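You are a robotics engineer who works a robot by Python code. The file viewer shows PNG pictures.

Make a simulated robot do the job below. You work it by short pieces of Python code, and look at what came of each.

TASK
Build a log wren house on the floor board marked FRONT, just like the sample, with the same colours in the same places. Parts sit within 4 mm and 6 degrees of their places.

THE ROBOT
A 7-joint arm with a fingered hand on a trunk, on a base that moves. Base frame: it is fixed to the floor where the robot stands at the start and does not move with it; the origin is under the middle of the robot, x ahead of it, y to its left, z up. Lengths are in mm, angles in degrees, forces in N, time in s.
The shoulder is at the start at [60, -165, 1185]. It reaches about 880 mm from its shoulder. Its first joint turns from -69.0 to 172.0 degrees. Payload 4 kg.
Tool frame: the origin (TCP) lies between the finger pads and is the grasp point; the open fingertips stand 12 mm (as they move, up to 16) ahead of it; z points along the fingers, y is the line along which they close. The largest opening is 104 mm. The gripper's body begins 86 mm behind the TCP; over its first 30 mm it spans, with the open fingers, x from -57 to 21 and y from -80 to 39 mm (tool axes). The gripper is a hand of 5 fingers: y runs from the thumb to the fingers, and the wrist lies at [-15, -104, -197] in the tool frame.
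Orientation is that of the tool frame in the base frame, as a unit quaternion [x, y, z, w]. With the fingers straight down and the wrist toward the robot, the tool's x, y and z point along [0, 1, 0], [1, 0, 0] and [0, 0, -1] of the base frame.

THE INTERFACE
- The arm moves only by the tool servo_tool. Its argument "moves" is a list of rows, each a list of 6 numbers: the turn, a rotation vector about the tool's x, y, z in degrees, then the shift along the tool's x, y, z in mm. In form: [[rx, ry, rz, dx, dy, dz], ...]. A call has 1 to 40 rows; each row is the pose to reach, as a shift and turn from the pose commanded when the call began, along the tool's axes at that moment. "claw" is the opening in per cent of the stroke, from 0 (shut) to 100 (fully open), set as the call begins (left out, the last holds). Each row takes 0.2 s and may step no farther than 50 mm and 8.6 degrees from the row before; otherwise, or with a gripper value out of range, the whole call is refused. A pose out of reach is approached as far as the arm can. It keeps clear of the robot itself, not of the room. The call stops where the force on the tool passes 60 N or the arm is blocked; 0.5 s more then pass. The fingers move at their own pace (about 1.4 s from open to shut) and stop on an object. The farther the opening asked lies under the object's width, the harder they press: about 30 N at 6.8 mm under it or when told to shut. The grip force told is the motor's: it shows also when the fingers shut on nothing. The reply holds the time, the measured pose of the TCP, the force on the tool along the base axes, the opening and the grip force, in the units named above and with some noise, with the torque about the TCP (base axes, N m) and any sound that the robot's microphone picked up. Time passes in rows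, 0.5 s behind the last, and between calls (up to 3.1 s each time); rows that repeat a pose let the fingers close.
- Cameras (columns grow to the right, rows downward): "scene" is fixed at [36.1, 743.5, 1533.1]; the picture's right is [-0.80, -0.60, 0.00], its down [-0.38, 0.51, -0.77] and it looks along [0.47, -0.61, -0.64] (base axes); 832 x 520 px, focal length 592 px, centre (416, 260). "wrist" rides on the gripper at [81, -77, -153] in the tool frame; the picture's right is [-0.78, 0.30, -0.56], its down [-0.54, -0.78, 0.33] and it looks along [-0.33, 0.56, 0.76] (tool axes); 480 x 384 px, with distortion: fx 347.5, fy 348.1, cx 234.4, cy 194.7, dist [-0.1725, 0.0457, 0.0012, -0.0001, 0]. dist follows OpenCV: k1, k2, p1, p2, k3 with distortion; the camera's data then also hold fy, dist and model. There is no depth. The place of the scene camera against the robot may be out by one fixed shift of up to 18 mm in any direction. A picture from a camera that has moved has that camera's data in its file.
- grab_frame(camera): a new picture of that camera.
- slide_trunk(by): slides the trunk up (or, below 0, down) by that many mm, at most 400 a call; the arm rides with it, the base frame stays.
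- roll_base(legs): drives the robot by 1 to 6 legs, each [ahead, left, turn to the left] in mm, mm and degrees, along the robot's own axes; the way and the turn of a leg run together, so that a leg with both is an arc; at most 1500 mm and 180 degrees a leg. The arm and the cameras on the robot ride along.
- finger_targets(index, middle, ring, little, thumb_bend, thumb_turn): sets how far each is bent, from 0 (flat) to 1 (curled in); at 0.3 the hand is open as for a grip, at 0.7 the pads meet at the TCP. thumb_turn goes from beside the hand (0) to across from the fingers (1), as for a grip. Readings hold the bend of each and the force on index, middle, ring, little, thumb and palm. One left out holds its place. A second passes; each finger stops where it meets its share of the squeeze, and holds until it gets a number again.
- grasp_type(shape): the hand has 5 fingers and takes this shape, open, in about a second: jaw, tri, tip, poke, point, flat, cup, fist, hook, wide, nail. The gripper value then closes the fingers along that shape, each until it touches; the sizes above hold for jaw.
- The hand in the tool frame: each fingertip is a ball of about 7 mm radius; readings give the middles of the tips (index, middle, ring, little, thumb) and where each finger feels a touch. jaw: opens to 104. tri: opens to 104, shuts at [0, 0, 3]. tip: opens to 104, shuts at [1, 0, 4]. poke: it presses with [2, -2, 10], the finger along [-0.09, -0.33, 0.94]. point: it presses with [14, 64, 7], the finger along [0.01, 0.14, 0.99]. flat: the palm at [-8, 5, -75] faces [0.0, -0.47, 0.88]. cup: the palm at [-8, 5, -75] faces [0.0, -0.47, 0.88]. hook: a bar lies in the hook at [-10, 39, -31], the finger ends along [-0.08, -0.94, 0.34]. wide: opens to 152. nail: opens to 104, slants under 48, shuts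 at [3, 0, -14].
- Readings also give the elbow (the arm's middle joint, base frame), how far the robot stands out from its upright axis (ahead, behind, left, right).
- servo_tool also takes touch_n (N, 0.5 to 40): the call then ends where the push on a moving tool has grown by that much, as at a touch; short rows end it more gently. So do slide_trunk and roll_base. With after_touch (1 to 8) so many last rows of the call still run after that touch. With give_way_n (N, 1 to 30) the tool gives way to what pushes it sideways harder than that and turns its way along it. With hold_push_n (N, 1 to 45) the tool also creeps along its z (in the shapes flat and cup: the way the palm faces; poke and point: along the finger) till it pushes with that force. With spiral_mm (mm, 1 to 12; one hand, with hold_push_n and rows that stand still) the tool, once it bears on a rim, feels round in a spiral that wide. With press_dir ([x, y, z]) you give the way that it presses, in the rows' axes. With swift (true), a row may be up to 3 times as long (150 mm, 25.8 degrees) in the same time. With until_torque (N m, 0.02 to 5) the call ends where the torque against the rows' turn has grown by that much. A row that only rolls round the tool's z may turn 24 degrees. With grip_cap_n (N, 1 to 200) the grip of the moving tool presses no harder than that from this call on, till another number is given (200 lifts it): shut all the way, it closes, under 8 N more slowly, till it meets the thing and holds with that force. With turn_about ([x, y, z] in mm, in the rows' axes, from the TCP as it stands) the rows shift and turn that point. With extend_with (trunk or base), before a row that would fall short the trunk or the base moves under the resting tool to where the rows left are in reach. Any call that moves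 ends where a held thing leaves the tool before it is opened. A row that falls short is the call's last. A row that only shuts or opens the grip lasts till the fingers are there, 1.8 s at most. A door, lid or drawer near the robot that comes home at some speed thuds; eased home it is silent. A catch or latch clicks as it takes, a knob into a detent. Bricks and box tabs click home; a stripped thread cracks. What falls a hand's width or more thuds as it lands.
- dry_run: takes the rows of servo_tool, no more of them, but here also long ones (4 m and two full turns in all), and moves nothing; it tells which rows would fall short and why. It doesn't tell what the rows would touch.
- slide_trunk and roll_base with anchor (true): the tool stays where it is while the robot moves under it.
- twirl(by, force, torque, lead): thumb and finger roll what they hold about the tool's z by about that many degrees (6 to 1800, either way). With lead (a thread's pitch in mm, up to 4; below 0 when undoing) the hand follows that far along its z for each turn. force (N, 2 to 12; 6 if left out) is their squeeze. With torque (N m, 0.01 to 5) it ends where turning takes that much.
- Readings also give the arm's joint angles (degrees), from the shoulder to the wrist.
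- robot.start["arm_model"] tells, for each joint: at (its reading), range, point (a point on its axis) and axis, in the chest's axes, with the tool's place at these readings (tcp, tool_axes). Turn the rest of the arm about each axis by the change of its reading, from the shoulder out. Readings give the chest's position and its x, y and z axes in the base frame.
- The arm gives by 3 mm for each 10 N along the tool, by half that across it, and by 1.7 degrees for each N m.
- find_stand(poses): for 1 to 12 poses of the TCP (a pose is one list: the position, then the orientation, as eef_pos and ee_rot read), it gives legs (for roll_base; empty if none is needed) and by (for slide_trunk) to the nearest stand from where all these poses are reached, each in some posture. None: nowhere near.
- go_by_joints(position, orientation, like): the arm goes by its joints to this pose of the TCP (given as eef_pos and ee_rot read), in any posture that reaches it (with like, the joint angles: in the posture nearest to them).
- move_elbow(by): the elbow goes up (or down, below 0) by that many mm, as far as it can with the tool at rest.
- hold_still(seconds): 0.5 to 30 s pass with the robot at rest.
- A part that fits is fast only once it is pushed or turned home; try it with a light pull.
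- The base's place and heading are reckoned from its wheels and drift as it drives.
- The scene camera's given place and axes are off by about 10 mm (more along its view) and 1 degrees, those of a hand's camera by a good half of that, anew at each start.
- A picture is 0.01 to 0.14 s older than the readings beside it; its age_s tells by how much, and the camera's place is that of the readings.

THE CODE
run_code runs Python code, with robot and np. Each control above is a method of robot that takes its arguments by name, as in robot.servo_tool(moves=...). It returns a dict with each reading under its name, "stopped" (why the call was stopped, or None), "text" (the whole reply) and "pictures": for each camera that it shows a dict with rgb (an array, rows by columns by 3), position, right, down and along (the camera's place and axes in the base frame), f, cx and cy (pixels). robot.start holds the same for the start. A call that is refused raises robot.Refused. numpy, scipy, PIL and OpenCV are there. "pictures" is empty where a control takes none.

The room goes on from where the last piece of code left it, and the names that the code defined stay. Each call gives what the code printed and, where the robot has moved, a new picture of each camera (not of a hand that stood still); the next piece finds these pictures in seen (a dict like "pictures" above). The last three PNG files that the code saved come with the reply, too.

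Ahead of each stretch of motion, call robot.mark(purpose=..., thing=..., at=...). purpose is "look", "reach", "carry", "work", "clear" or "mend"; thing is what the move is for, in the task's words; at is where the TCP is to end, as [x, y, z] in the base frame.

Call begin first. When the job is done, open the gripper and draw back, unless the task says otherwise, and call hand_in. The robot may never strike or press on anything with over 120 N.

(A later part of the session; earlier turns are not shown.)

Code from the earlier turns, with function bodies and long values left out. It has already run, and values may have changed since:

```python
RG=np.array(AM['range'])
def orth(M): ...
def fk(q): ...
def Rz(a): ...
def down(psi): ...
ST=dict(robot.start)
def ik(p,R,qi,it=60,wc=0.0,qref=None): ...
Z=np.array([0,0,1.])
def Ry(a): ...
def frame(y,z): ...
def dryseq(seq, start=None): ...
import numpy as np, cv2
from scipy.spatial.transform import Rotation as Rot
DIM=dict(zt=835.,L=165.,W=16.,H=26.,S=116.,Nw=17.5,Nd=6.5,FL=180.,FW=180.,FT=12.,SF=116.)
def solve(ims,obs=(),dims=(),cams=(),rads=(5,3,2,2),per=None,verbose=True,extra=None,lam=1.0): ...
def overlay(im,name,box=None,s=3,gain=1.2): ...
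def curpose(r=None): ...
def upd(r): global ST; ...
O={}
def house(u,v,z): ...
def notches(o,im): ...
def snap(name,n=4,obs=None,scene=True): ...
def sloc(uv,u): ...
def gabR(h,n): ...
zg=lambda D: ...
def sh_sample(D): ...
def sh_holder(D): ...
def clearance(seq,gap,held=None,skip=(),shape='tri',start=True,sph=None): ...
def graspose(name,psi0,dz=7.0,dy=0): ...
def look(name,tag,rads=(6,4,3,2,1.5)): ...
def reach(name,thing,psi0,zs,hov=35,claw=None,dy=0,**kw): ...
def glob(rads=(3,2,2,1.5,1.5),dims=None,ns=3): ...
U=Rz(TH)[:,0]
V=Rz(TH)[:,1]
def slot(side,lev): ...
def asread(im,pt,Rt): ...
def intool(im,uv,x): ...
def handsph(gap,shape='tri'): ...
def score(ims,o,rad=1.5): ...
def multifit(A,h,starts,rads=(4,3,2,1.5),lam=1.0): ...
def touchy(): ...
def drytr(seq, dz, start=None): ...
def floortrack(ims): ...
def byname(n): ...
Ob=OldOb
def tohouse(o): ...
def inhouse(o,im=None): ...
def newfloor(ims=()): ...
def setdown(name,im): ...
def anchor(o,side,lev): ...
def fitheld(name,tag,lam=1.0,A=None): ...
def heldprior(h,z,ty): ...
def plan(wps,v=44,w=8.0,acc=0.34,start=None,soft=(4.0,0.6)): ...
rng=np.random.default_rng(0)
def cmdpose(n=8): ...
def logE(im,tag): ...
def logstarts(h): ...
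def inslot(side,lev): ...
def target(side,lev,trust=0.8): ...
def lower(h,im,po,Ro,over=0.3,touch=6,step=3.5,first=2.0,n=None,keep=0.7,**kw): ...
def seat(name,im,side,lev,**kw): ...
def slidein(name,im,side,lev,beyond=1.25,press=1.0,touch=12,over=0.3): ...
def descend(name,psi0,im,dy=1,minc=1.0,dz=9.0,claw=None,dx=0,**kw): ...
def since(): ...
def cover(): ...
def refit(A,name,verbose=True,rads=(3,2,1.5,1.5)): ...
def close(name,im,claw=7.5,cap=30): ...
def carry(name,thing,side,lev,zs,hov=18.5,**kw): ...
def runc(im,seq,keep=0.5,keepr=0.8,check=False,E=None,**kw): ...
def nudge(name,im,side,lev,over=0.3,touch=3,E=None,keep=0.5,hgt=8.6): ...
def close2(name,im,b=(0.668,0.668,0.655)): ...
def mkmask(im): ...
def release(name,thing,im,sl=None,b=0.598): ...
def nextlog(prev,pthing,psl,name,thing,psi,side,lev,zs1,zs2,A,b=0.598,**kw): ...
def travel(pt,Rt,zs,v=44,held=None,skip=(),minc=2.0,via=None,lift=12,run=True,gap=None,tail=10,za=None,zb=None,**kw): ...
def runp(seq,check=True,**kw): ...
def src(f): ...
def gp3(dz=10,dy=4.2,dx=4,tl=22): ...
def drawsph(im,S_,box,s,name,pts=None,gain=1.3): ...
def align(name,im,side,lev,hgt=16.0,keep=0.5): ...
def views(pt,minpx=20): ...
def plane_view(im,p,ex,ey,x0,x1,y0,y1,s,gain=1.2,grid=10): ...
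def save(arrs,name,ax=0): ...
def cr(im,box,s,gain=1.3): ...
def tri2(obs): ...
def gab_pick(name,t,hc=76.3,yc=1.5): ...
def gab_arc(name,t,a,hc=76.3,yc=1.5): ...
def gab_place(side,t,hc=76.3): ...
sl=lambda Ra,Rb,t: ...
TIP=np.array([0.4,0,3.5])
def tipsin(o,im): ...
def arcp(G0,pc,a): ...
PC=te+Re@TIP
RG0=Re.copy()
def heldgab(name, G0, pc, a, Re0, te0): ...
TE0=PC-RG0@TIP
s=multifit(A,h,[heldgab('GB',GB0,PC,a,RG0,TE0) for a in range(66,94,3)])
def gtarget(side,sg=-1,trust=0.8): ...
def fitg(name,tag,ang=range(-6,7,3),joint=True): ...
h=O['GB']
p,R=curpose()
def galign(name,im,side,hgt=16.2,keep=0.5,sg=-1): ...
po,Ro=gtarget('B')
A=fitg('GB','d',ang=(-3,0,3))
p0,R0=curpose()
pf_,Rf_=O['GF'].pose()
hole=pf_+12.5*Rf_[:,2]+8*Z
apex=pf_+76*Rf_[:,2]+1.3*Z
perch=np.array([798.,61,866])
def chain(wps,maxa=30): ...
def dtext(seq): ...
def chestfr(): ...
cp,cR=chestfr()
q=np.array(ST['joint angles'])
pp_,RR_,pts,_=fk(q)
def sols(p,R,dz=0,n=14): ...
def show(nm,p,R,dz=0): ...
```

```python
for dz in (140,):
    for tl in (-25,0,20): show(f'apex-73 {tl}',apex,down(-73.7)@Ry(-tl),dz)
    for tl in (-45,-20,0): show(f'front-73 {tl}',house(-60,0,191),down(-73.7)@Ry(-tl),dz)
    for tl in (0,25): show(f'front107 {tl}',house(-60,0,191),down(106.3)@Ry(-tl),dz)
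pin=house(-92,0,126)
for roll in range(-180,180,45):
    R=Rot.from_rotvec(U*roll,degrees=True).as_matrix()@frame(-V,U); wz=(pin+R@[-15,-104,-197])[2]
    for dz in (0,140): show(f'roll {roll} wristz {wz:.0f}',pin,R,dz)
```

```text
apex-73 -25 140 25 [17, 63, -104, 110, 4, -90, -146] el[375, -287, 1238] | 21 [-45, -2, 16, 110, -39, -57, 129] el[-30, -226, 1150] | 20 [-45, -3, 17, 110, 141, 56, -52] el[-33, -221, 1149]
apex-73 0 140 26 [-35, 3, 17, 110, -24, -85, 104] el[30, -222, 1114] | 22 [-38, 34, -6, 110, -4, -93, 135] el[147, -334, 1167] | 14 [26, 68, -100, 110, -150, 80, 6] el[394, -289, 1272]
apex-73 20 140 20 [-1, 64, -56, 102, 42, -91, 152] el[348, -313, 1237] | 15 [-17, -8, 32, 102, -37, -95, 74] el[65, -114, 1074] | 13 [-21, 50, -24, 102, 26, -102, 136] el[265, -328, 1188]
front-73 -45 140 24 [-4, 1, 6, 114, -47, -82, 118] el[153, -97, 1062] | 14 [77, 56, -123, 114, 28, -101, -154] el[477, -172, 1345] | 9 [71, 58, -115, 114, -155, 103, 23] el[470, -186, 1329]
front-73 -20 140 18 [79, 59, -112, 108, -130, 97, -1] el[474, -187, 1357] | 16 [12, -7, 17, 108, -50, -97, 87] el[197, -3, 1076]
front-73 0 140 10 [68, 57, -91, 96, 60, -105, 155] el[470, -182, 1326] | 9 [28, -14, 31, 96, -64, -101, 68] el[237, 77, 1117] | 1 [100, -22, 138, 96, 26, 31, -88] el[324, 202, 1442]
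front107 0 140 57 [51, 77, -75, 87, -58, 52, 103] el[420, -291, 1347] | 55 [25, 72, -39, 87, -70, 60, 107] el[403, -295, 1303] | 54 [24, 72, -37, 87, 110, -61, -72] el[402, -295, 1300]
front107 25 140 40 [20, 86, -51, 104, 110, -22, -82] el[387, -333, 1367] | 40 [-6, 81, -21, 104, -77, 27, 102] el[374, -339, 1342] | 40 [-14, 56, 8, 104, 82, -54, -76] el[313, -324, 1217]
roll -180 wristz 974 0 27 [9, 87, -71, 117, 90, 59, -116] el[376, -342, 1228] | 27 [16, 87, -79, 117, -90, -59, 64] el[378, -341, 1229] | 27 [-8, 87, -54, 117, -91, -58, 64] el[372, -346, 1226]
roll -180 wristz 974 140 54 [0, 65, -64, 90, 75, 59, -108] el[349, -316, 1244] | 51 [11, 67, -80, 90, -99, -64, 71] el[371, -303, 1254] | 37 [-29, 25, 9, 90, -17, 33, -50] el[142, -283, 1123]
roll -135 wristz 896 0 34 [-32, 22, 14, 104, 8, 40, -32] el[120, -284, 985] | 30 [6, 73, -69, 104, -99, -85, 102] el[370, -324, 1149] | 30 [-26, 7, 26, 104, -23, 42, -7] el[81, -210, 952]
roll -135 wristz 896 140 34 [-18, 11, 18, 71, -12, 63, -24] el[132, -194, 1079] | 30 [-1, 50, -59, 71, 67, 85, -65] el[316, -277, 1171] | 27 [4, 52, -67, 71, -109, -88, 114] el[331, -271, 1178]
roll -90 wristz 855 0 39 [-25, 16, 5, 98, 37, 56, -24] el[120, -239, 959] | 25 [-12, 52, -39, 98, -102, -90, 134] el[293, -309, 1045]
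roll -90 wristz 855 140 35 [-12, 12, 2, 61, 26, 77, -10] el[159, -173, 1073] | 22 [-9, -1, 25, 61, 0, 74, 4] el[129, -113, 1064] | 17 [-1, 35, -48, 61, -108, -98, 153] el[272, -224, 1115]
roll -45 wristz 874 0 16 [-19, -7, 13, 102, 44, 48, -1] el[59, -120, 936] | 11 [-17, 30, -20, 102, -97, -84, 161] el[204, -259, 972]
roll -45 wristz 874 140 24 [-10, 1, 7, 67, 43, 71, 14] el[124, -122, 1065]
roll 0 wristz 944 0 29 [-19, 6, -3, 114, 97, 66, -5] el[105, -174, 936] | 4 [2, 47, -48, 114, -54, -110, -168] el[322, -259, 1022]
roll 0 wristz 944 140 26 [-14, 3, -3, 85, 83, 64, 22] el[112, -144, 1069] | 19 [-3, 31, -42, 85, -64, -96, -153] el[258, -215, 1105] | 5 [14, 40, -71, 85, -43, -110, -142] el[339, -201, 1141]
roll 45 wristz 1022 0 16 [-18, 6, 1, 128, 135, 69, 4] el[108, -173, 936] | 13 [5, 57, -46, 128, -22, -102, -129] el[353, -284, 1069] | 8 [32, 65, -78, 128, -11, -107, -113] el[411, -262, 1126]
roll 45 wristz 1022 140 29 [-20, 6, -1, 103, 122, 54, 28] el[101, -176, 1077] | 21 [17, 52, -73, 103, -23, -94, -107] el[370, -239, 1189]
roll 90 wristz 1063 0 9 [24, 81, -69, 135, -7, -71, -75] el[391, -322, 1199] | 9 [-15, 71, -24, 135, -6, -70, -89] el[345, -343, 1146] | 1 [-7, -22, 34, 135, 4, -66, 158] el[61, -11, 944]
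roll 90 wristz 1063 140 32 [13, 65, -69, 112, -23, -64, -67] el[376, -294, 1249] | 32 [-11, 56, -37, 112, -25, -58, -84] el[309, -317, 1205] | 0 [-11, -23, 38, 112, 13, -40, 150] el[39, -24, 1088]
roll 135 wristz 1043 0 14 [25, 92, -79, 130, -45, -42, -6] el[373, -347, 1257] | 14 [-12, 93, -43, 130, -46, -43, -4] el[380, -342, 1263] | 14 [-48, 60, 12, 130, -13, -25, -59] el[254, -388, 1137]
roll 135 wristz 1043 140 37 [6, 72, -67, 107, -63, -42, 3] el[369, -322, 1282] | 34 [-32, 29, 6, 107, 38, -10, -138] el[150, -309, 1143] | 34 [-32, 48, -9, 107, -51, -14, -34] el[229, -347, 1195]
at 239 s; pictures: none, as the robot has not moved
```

```python
o=setdown('GB',A[0]); o.R=Rz(-90)@np.eye(3); o.p=np.array([60.5,-0.1,113.5]); o.anchor=(o.p.copy(),o.R.copy(),[.7,.7,1.0,.012,.012,.006]); o.slot=('B',3)
cover()
pp,Rp=gab_pick('GF',25,hc=75.6,yc=1.0); p0,R0=curpose(); ph=pp-48*Rp[:,2]
w=[(p0-15*R0[:,2],R0),(p0-50*R0[:,2],R0),(house(-70,-40,235),Rp),(pp-130*Rp[:,2]+60*U,Rp),(pp-70*Rp[:,2],Rp),(ph,Rp)]
seq=plan(w,start=(p0,R0),soft=(6,.7)); cl=clearance(seq,60,shape='tip'); print(len(seq),cl,dtext(seq))
w=[(p0-15*R0[:,2],R0),(p0-50*R0[:,2],R0),(house(-90,-50,215),Rp),(pp+[0,0,90]+10*U,Rp),(ph,Rp)]
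seq2=plan(w,start=(p0,R0),soft=(6,.7)); cl=clearance(seq2,60,shape='tip'); print(len(seq2),cl,dtext(seq2))
arc=[(arcp(O['GF'].pose(),pp+Rp@TIP,a)[0]-Rp@TIP,Rp) for a in (0,45,90)]; pl=house(-60,0,191)
print(dtext(seq2[::2]+arc+[(arc[-1][0]+[0,0,110]+30*U,Rp),(pl+[0,0,40]-30*U,Rp),(pl,Rp)]))
```

```text
15 {'GB': (18.4, np.float64(0.2), 0), 'GF': (29.8, np.float64(15.0), 5), 'table': (44.8, np.float64(15.0), 0), 'B4': (61.7, np.float64(0.2), 5)} every row is in reach
15 {'GB': (18.2, np.float64(0.2), 0), 'GF': (29.8, np.float64(15.0), 5), 'table': (44.8, np.float64(15.0), 0), 'B4': (61.5, np.float64(0.2), 5)} every row is in reach
every row is in reach
at 239 s; pictures: scene, wrist
```

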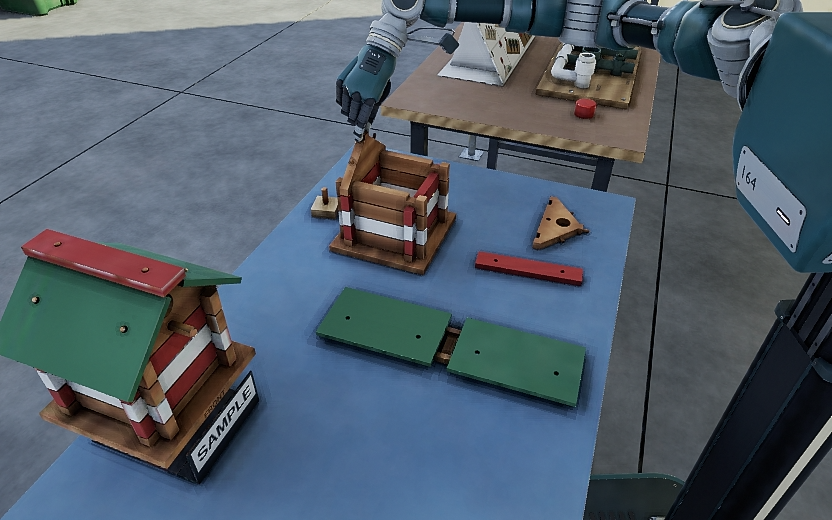

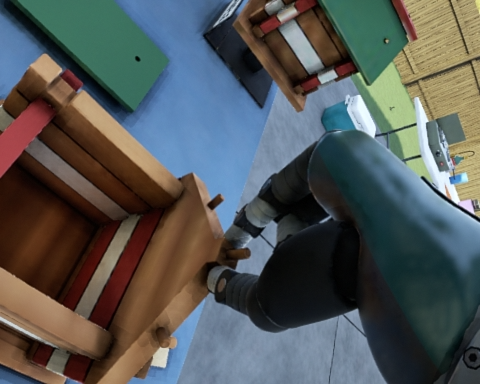

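```python
robot.mark(purpose='clear',thing='rear gable',at=curpose()[0].tolist())
upd(robot.servo_tool(moves=[[0]*6],claw=30)); f=newfloor(); A=snap('GBr'); solve(A,[O['GB'],f],rads=(4,3,2,1.5),per=(0.7,0.002))
a,b,n=notches(O['GB'],A[0]); print(a.round(1),b.round(1),np.degrees(n[:2]).round(1),ST['finger forces'],ST['finger_gap'])
assert max(a[2],b[2])<115.5 and max(ST['finger forces'])<1
AGBr=A
robot.mark(purpose='reach',thing='front gable',at=pp.tolist()); runp(seq2,claw=70)
DIM['lying']=1; A,d=look('GF','a')
overlay(A[0],'w.png',s=2.5); overlay(A[1],'s.png',(300,90,650,280),4)
```

```text
rms {'wGBr': (0.22, 369), 'sGBr': (0.22, 202)}
[ 61.1 -60.  113.2] [ 60.4  60.  113. ] [0.1 0.1] [0.1, 0.0, 0.1, 0.0, 0.0, 0.0] 33.0
  ran 15 rows; exec err uvz [ 2.  -2.2 -1.6] [-0.06 -0.31  0.07] F [0.4, -0.4, 0.4] q [  78.  139. -134.  126.  136.  -29. -144.] 
rms {'wGFa': (0.24, 49), 'sGFa': (0.42, 9)}
GF moved [-0.2 -0.8  0. ] -0.0 sd [0.16 0.25 0.  ]
at 244 s; pictures: scene, wrist, w.png, s.png
```

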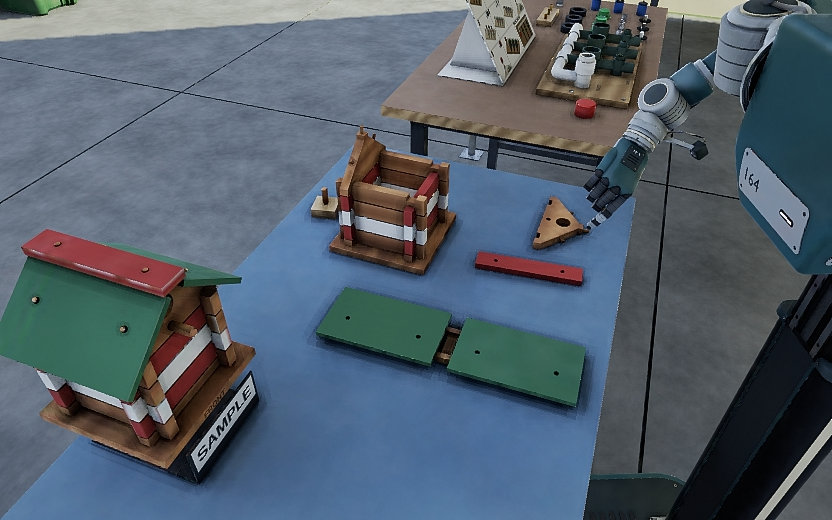

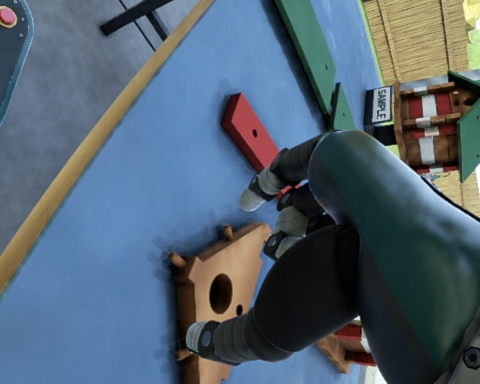

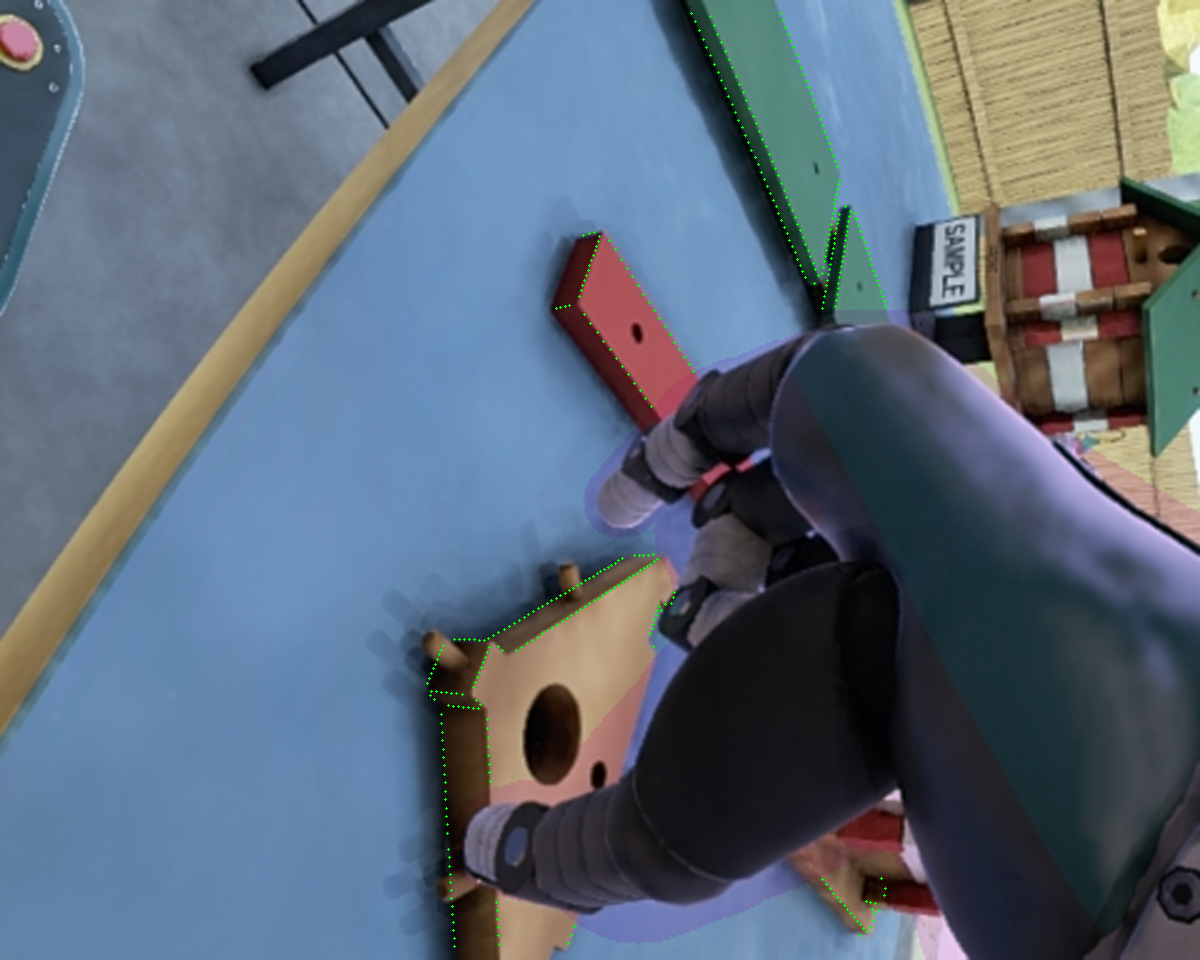

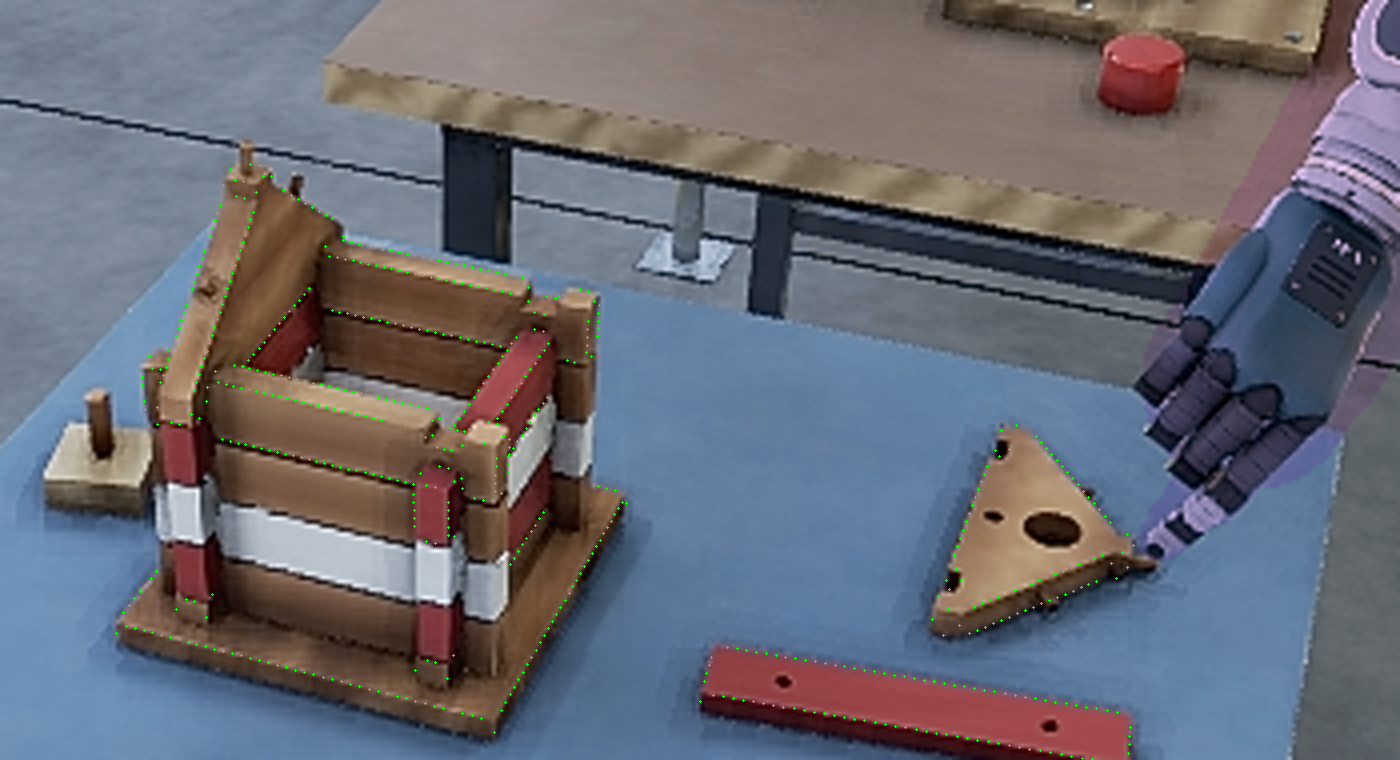

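```python
solve(A,[O['GF']],rads=(2,1.5,1.5),per=(1.0,0.002)); GF0=O['GF'].pose()
pp,Rp=gab_pick('GF',25,hc=75.5,yc=1.2); st=tooleff(A[0])
seq=plan([(pp-33*Rp[:,2],Rp),(pp-15*Rp[:,2],Rp),(pp,Rp)],v=16,start=st,acc=.6,soft=(3,.7))
runc(A[0],seq,keep=.6,check=True,claw=26); print(ST['finger forces'],ST['finger_gap'],ST['fingertips'])
A=snap('GFg'); solve(A,[],rads=(4,3,2,1.5),per=(1.2,0.002)); T_=tipsin(O['GF'],A[0]); print(T_.round(1))
overlay(A[0],'w.png',(150,180,330,384),5,gain=1.8)
```

```text
rms {'wGFa': (0.19, 199), 'sGFa': (0.23, 189)}
E wGFa [ 1.73 -0.72 -0.1  -0.06 -0.1  -0.03  1.94 -0.77 -0.5 ]
  ran 5 F [-0.1, 0.3, 1.4] M [-0.02, -0.02, 0.04] 
[0.6, 0.0, 0.0, 0.1, 0.7, 0.0] 29.8 [[0.6, 19.5, 3.5], [-8.6, -4.2, -46.8], [-25.4, -6.5, -54.8], [-36.0, -8.3, -61.7], [0.4, -21.7, 3.2]]
rms {'wGFg': (0.18, 174), 'sGFg': (0.22, 189)}
[[-19.3   0.2  76.4]
 [ 21.9   0.6  76.5]]
at 246 s; pictures: scene, wrist, w.png
```

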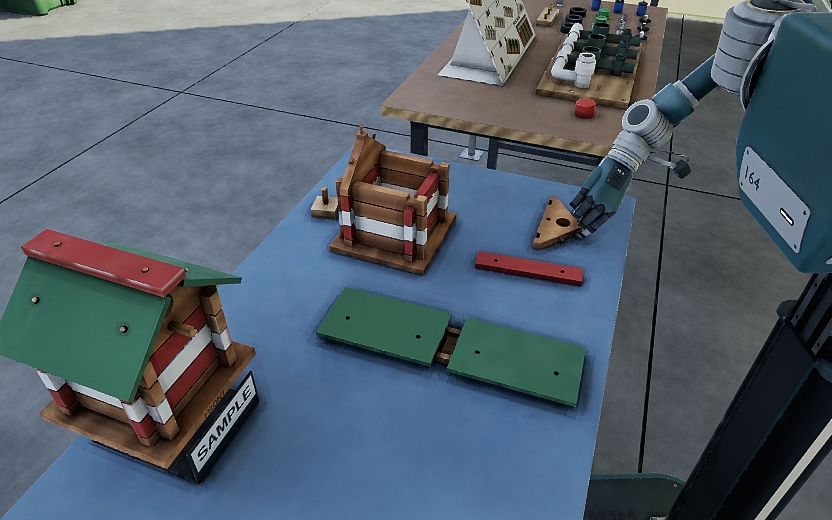

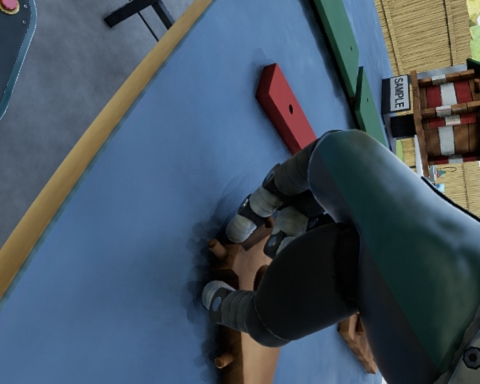

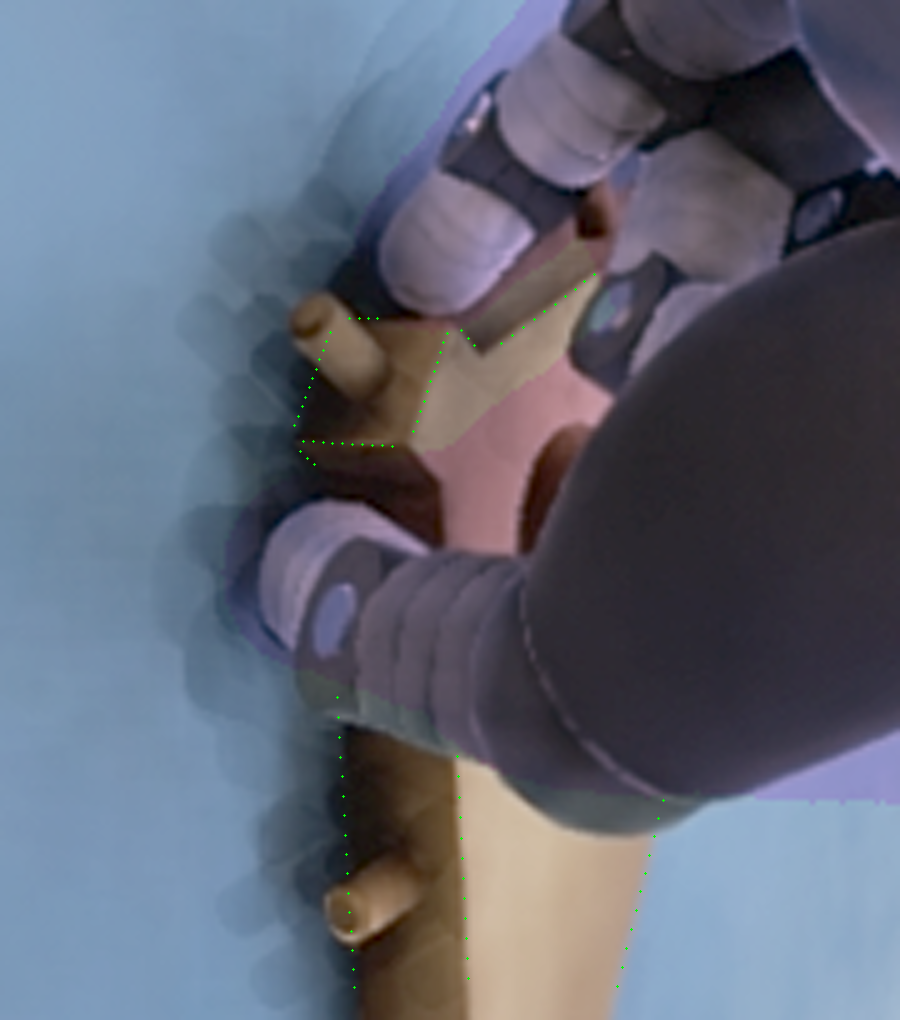

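```python
te,Re=tooleff(A[0]); d=Re.T@(1.3*Z-0.6*GF0[1][:,2]); row=[0,0,0]+d.tolist()
upd(robot.servo_tool(moves=[row,row,row],claw=0,grip_cap_n=4))
print(ST['finger forces'],ST['finger_gap'],ST['fingertips'],ST.get('touch'),ST['ft_force'])
A=snap('GFc'); solve(A,[],rads=(3,2),per=(1.2,0.002),verbose=False); T_=tipsin(O['GF'],A[0]); print(T_.round(1))
t=ST.get('touch'); ok=t and t[0] and t[4] and min(ST['finger forces'][0],ST['finger forces'][4])>3 and 14<t[0][1]-t[4][1]<18 and abs(t[0][2]-3.5)<2.5 and abs(t[4][2]-3.5)<2.5
assert ok
te,Re=tooleff(A[0]); PC=te+Re@TIP; RG0=Re.copy(); TE0=te.copy()
seq=[(arcp(GF0,PC,a)[0]-Re@TIP+[0,0,.5],Re) for a in (2,6,12,19,27,35,43,51,59,67,74,80,85,88,90,91)]
robot.mark(purpose='carry',thing='front gable',at=house(-60,0,193).tolist())
runc(A[0],seq,keep=.5,check=True)
print(ST['finger forces'],ST['finger_gap'],ST['fingertips'],ST.get('touch'))
h=Ob('GFh','gable',*heldgab('GF',GF0,PC,88,RG0,TE0),held=True); O['GF']=h; DIM['lying']=0
A=snap('GFs'); solve(A,[],rads=(3,2),per=(1.0,0.002),verbose=False)
s=multifit(A,h,[heldgab('GF',GF0,PC,a,RG0,TE0) for a in range(75,97,3)]); solve(A,[h],rads=(1.5,1.5))
p,R=h.pose(A[0]); print('angle',np.degrees(np.arccos(R[2,1])),'roll',np.degrees(np.arcsin(R[2,0])),'base z',(p-8*R[:,1])[2],tipsin(h,A[0]).round(1),s)
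overlay(A[0],'w.png',s=2.5); overlay(A[1],'s.png',(490,110,660,280),6)
```

```text
[1.0, 0.0, 0.0, 0.1, 0.4, 0.0] 20.2 [[0.3, 13.7, 3.0], [-8.4, -2.2, -53.3], [-24.5, -6.6, -60.6], [-36.7, -6.9, -66.8], [0.1, -17.3, 2.4]] [[2.5, 13.4, 11.6], None, None, None, [2.8, -20.3, 11.7]] [1.0, 0.1, 0.1]
[[-13.9   0.6  76.1]
 [ 17.1   1.2  76.3]]
Traceback (most recent call last):
  File "code125", line 6, in <module>
    assert ok
           ^^
AssertionError
at 247 s; pictures: scene, wrist
```

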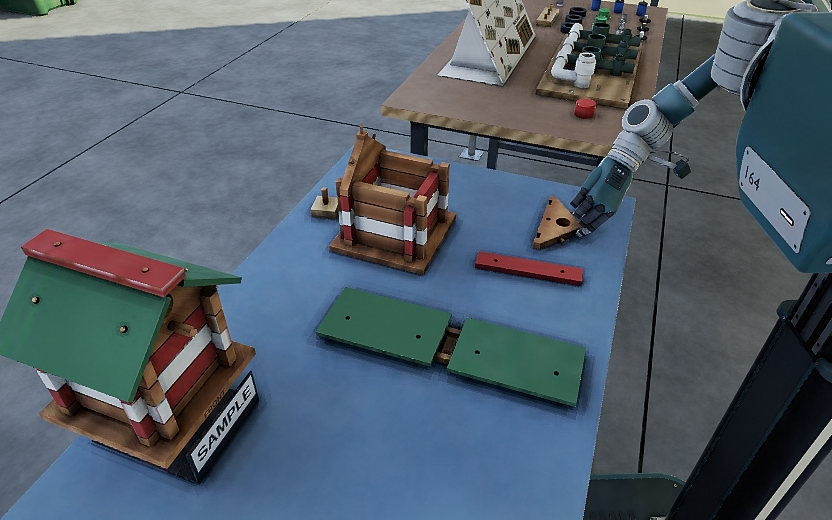

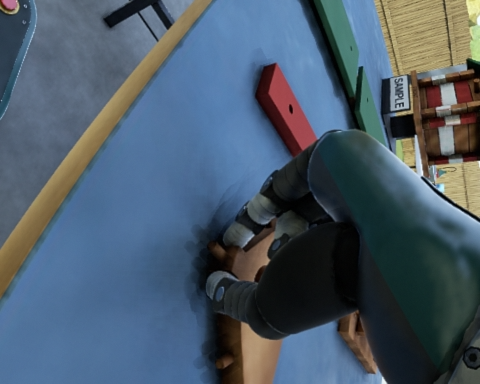

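```python
r=robot.grab_frame(camera='wrist'); print(r['text'][:900])
A=snap('GFc2'); solve(A,[],rads=(3,2),per=(1.2,0.002),verbose=False); overlay(A[0],'w.png',(150,180,330,384),5,gain=1.8)
```

```text
taken
at 247 s; pictures: w.png
```

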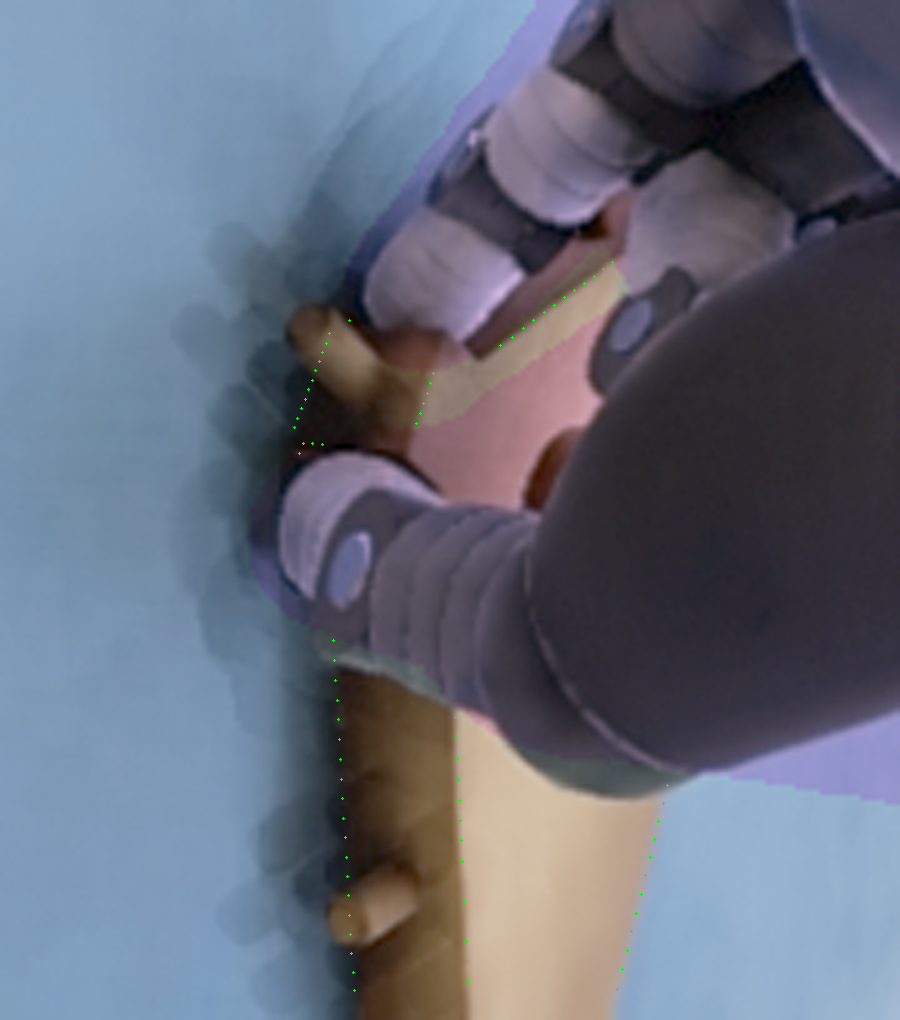

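```python
te,Re=tooleff(A[0]); d=Re.T@(1.2*Z-0.3*GF0[1][:,2]); row=[0,0,0]+d.tolist()
upd(robot.servo_tool(moves=[row]*4,claw=0,grip_cap_n=4))
print(ST['finger forces'],ST['finger_gap'],ST['fingertips'],ST.get('touch'),ST['ft_force'])
A=snap('GFc3'); solve(A,[],rads=(3,2),per=(1.2,0.002),verbose=False); T_=tipsin(O['GF'],A[0]); print(T_.round(1))
overlay(A[0],'w.png',(150,180,330,384),5,gain=1.8)
```

```text
[1.4, 0.1, 0.0, 0.1, 1.4, 0.0] 15.7 [[0.6, 13.5, 3.9], [-8.0, -3.6, -53.4], [-25.3, -5.9, -61.2], [-36.7, -6.9, -66.8], [0.0, -15.6, 2.2]] [[0.9, 7.0, 3.9], None, None, None, [0.0, -9.0, 1.9]] [-0.1, -0.7, 0.5]
[[-13.9   0.4  75.7]
 [ 15.2   2.2  76. ]]
at 248 s; pictures: scene, wrist, w.png
```

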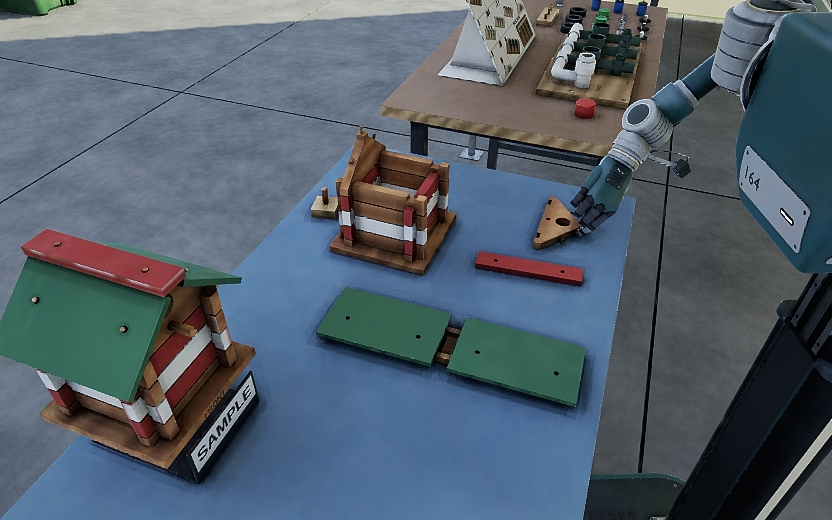

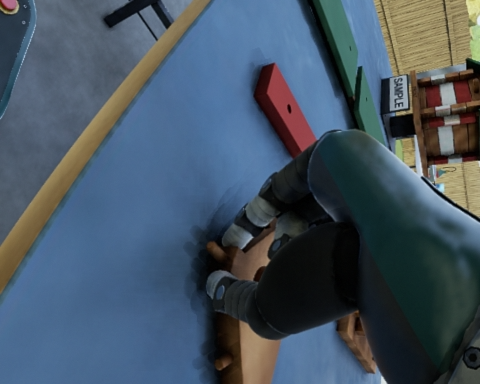

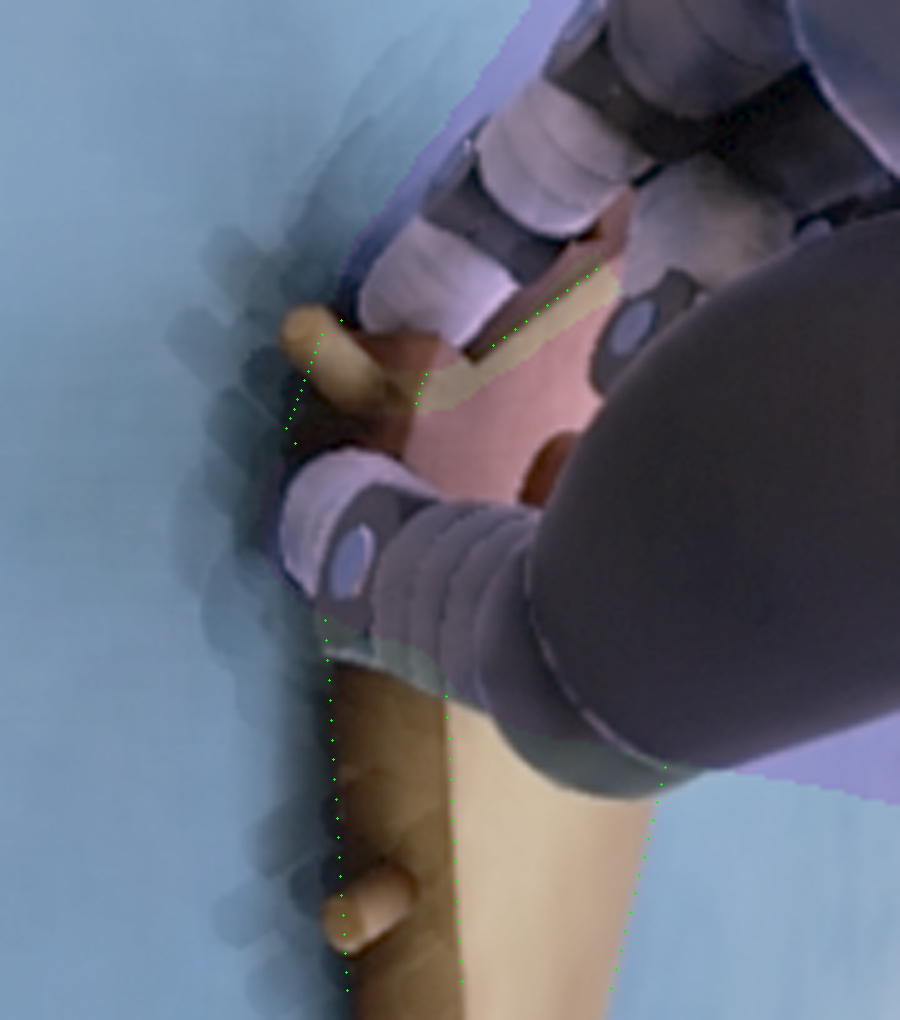

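```python
upd(robot.servo_tool(moves=[[0]*6],claw=0,grip_cap_n=4.2))
print(ST['finger forces'],ST['finger_gap'],ST['fingertips'],ST.get('touch'),ST['ft_force'],ST['clock'])
t=ST.get('touch'); ok=t and t[0] and t[4] and min(ST['finger forces'][0],ST['finger forces'][4])>2.8 and 14<t[0][1]-t[4][1]<18
assert ok
A=snap('GFc4'); solve(A,[],rads=(3,2),per=(1.2,0.002),verbose=False)
te,Re=tooleff(A[0]); PC=te+Re@TIP; RG0=Re.copy(); TE0=te.copy()
seq=[(arcp(GF0,PC,a)[0]-Re@TIP+[0,0,.5],Re) for a in (2,6,12,19,27,35,43,51,59,67,74,80,85,88,90,91)]
robot.mark(purpose='carry',thing='front gable',at=house(-60,0,193).tolist())
runc(A[0],seq,keep=.5,check=True)
print(ST['finger forces'],ST['finger_gap'],ST['fingertips'],ST.get('touch'))
h=Ob('GFh','gable',*heldgab('GF',GF0,PC,88,RG0,TE0),held=True); O['GF']=h; DIM['lying']=0
A=snap('GFs'); solve(A,[],rads=(3,2),per=(1.0,0.002),verbose=False)
s=multifit(A,h,[heldgab('GF',GF0,PC,a,RG0,TE0) for a in range(75,97,3)]); solve(A,[h],rads=(1.5,1.5))
p,R=h.pose(A[0]); print('angle',np.degrees(np.arccos(R[2,1])),'roll',np.degrees(np.arcsin(R[2,0])),'base z',(p-8*R[:,1])[2],tipsin(h,A[0]).round(1),s)
overlay(A[0],'w.png',s=2.5); overlay(A[1],'s.png',(490,110,660,280),6)
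```

```text
[2.2, 0.0, 0.0, 0.1, 2.1, 0.0] 15.5 [[0.6, 13.5, 3.9], [-8.0, -3.6, -53.4], [-25.3, -5.9, -61.2], [-36.7, -6.9, -66.8], [-0.6, -14.6, 3.3]] [[0.5, 7.5, 4.5], None, None, None, [0.0, -8.5, 2.8]] [0.3, 0.4, 0.6] 248.4
Traceback (most recent call last):
  File "code128", line 4, in <module>
    assert ok
           ^^
AssertionError
at 248 s; pictures: scene, wrist
```

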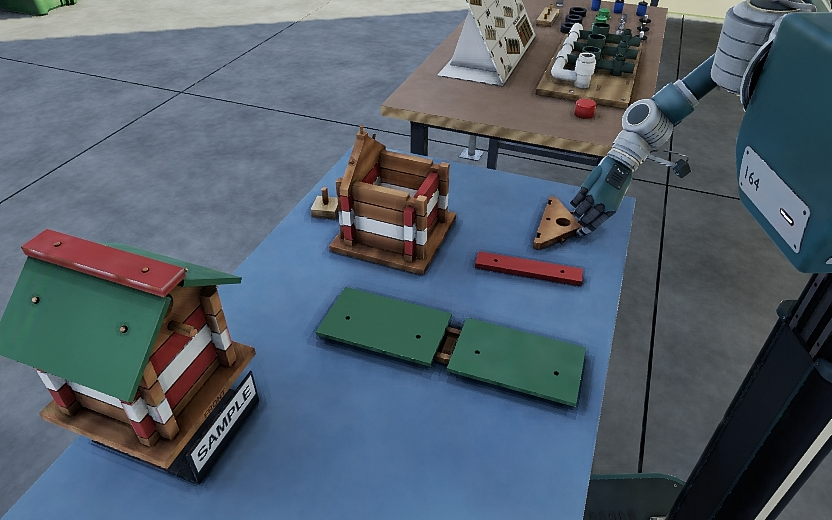

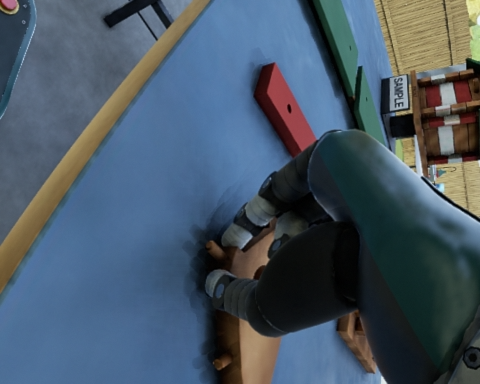

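```python
A=snap('GFc4'); solve(A,[],rads=(3,2),per=(1.2,0.002),verbose=False)
te,Re=tooleff(A[0]); PC=te+Re@TIP; RG0=Re.copy(); TE0=te.copy()
seq=[(arcp(GF0,PC,a)[0]-Re@TIP+[0,0,.3],Re) for a in (1,3,7,12,19,27,35,43,51,59,67,74,80,85,88,90,91)]
robot.mark(purpose='carry',thing='front gable',at=house(-60,0,193).tolist())
runc(A[0],seq,keep=.5,check=True,claw=0,grip_cap_n=5)
print(ST['finger forces'],ST['finger_gap'],ST['fingertips'],ST.get('touch'))
h=Ob('GFh','gable',*heldgab('GF',GF0,PC,88,RG0,TE0),held=True); O['GF']=h; DIM['lying']=0
A=snap('GFs'); solve(A,[],rads=(3,2),per=(1.0,0.002),verbose=False)
s=multifit(A,h,[heldgab('GF',GF0,PC,a,RG0,TE0) for a in range(75,97,3)]); solve(A,[h],rads=(1.5,1.5))
p,R=h.pose(A[0]); print('angle',np.degrees(np.arccos(R[2,1])),'roll',np.degrees(np.arcsin(R[2,0])),'base z',(p-8*R[:,1])[2],tipsin(h,A[0]).round(1),s)
overlay(A[0],'w.png',s=2.5); overlay(A[1],'s.png',(490,110,660,280),6)
```

```text
E wGFc4 [ 1.35  0.17 -1.2   0.07 -0.06 -0.2   1.69 -0.5  -1.11]
  ran 17 F [-0.3, 0.3, 0.9] M [0.01, -0.01, 0.02] 
[2.7, 0.0, 0.0, 0.0, 2.0, 0.0] 15.9 [[1.4, 13.3, 2.7], [-8.0, -3.6, -53.4], [-25.3, -5.9, -61.2], [-36.7, -6.9, -66.8], [-0.6, -14.6, 3.3]] [[2.2, 10.1, 7.6], None, None, None, [0.5, -9.2, 2.8]]
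rms {'wGFs': (0.26, 96), 'sGFs': (0.33, 8)}
angle 88.72690308938179 roll 0.04565540651484426 base z 819.3484602201737 [[-13.5  -0.4  76.7]
 [ 14.4   1.8  76.9]] 115.06453433238579
at 252 s; pictures: scene, wrist, w.png, s.png
```

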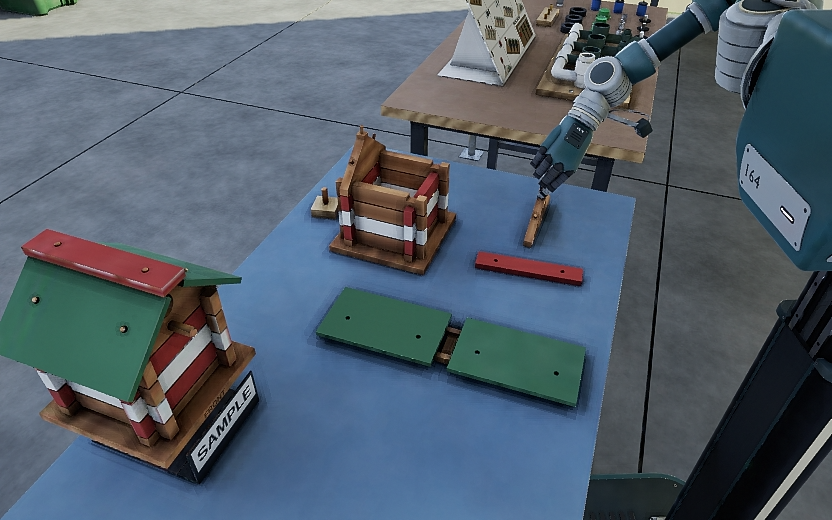

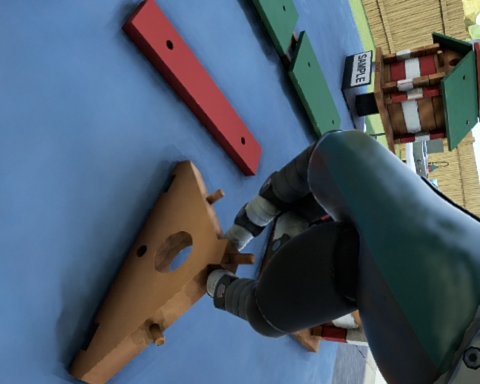

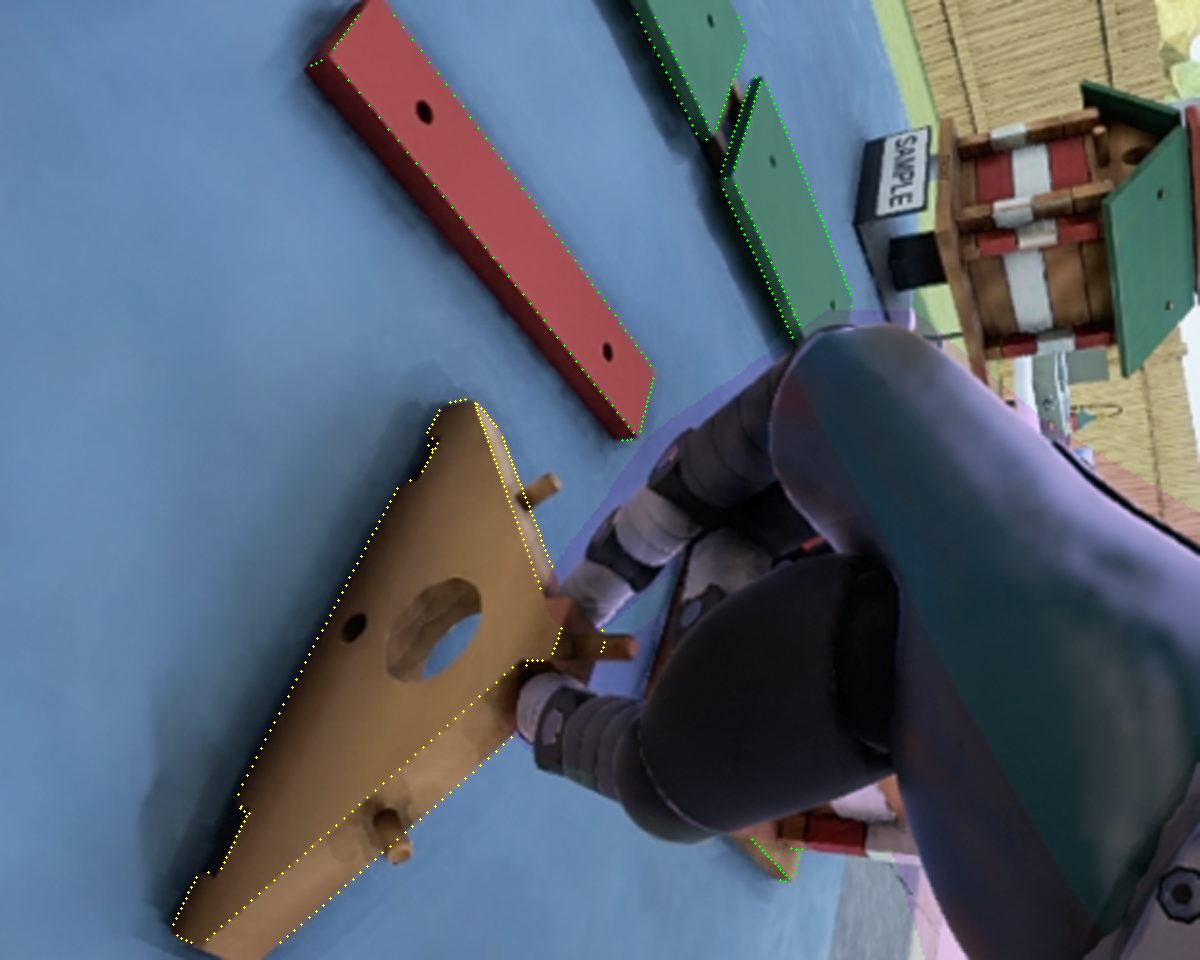

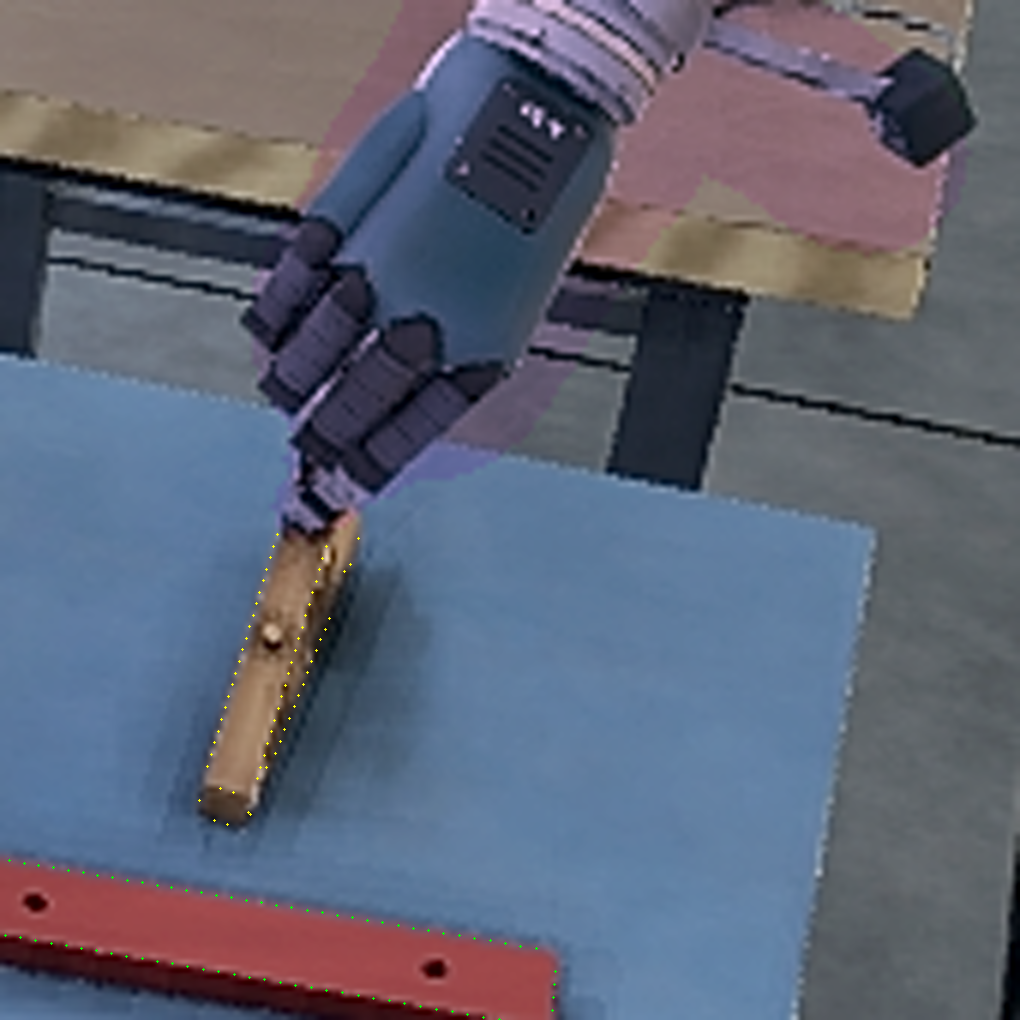

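```python
upd(robot.servo_tool(moves=[[0]*6],claw=0,grip_cap_n=8))
print(ST['finger forces'],ST['finger_gap'],ST['fingertips'],ST.get('touch'),ST['ft_force'],ST['finger_force'],ST['clock']); print(ST['text'][:300])
```

```text
[5.3, 0.0, 0.0, 0.0, 4.1, 0.0] 15.9 [[0.5, 12.0, 2.7], [-7.8, -3.3, -55.9], [-24.8, -4.6, -64.2], [-37.9, -6.0, -68.8], [0.6, -14.6, 1.7]] [[2.6, 10.0, 7.6], None, None, None, [-0.4, -8.9, 1.6]] [-1.2, 0.6, 0.5] 6.4 252.7
clock: 252.7
eef_pos: [436.5, -171.9, 901.0]
ee_rot: [-0.137, 0.967, 0.032, 0.213]
ft_force: [-1.2, 0.6, 0.5]
mean force: [-0.09, 0.2, 1.38]
moment: [0.06, 0.05, 0.02]
finger_gap: 15.9
finger_force: 6.4
shape: tip
bend: [0.66, 0.99, 1.0, 1.0, 0.64, 1.0]
finger forces: [5.3, 0.0, 0.0, 0.0, 4.1, 0.0]
at 253 s; pictures: scene, wrist
```

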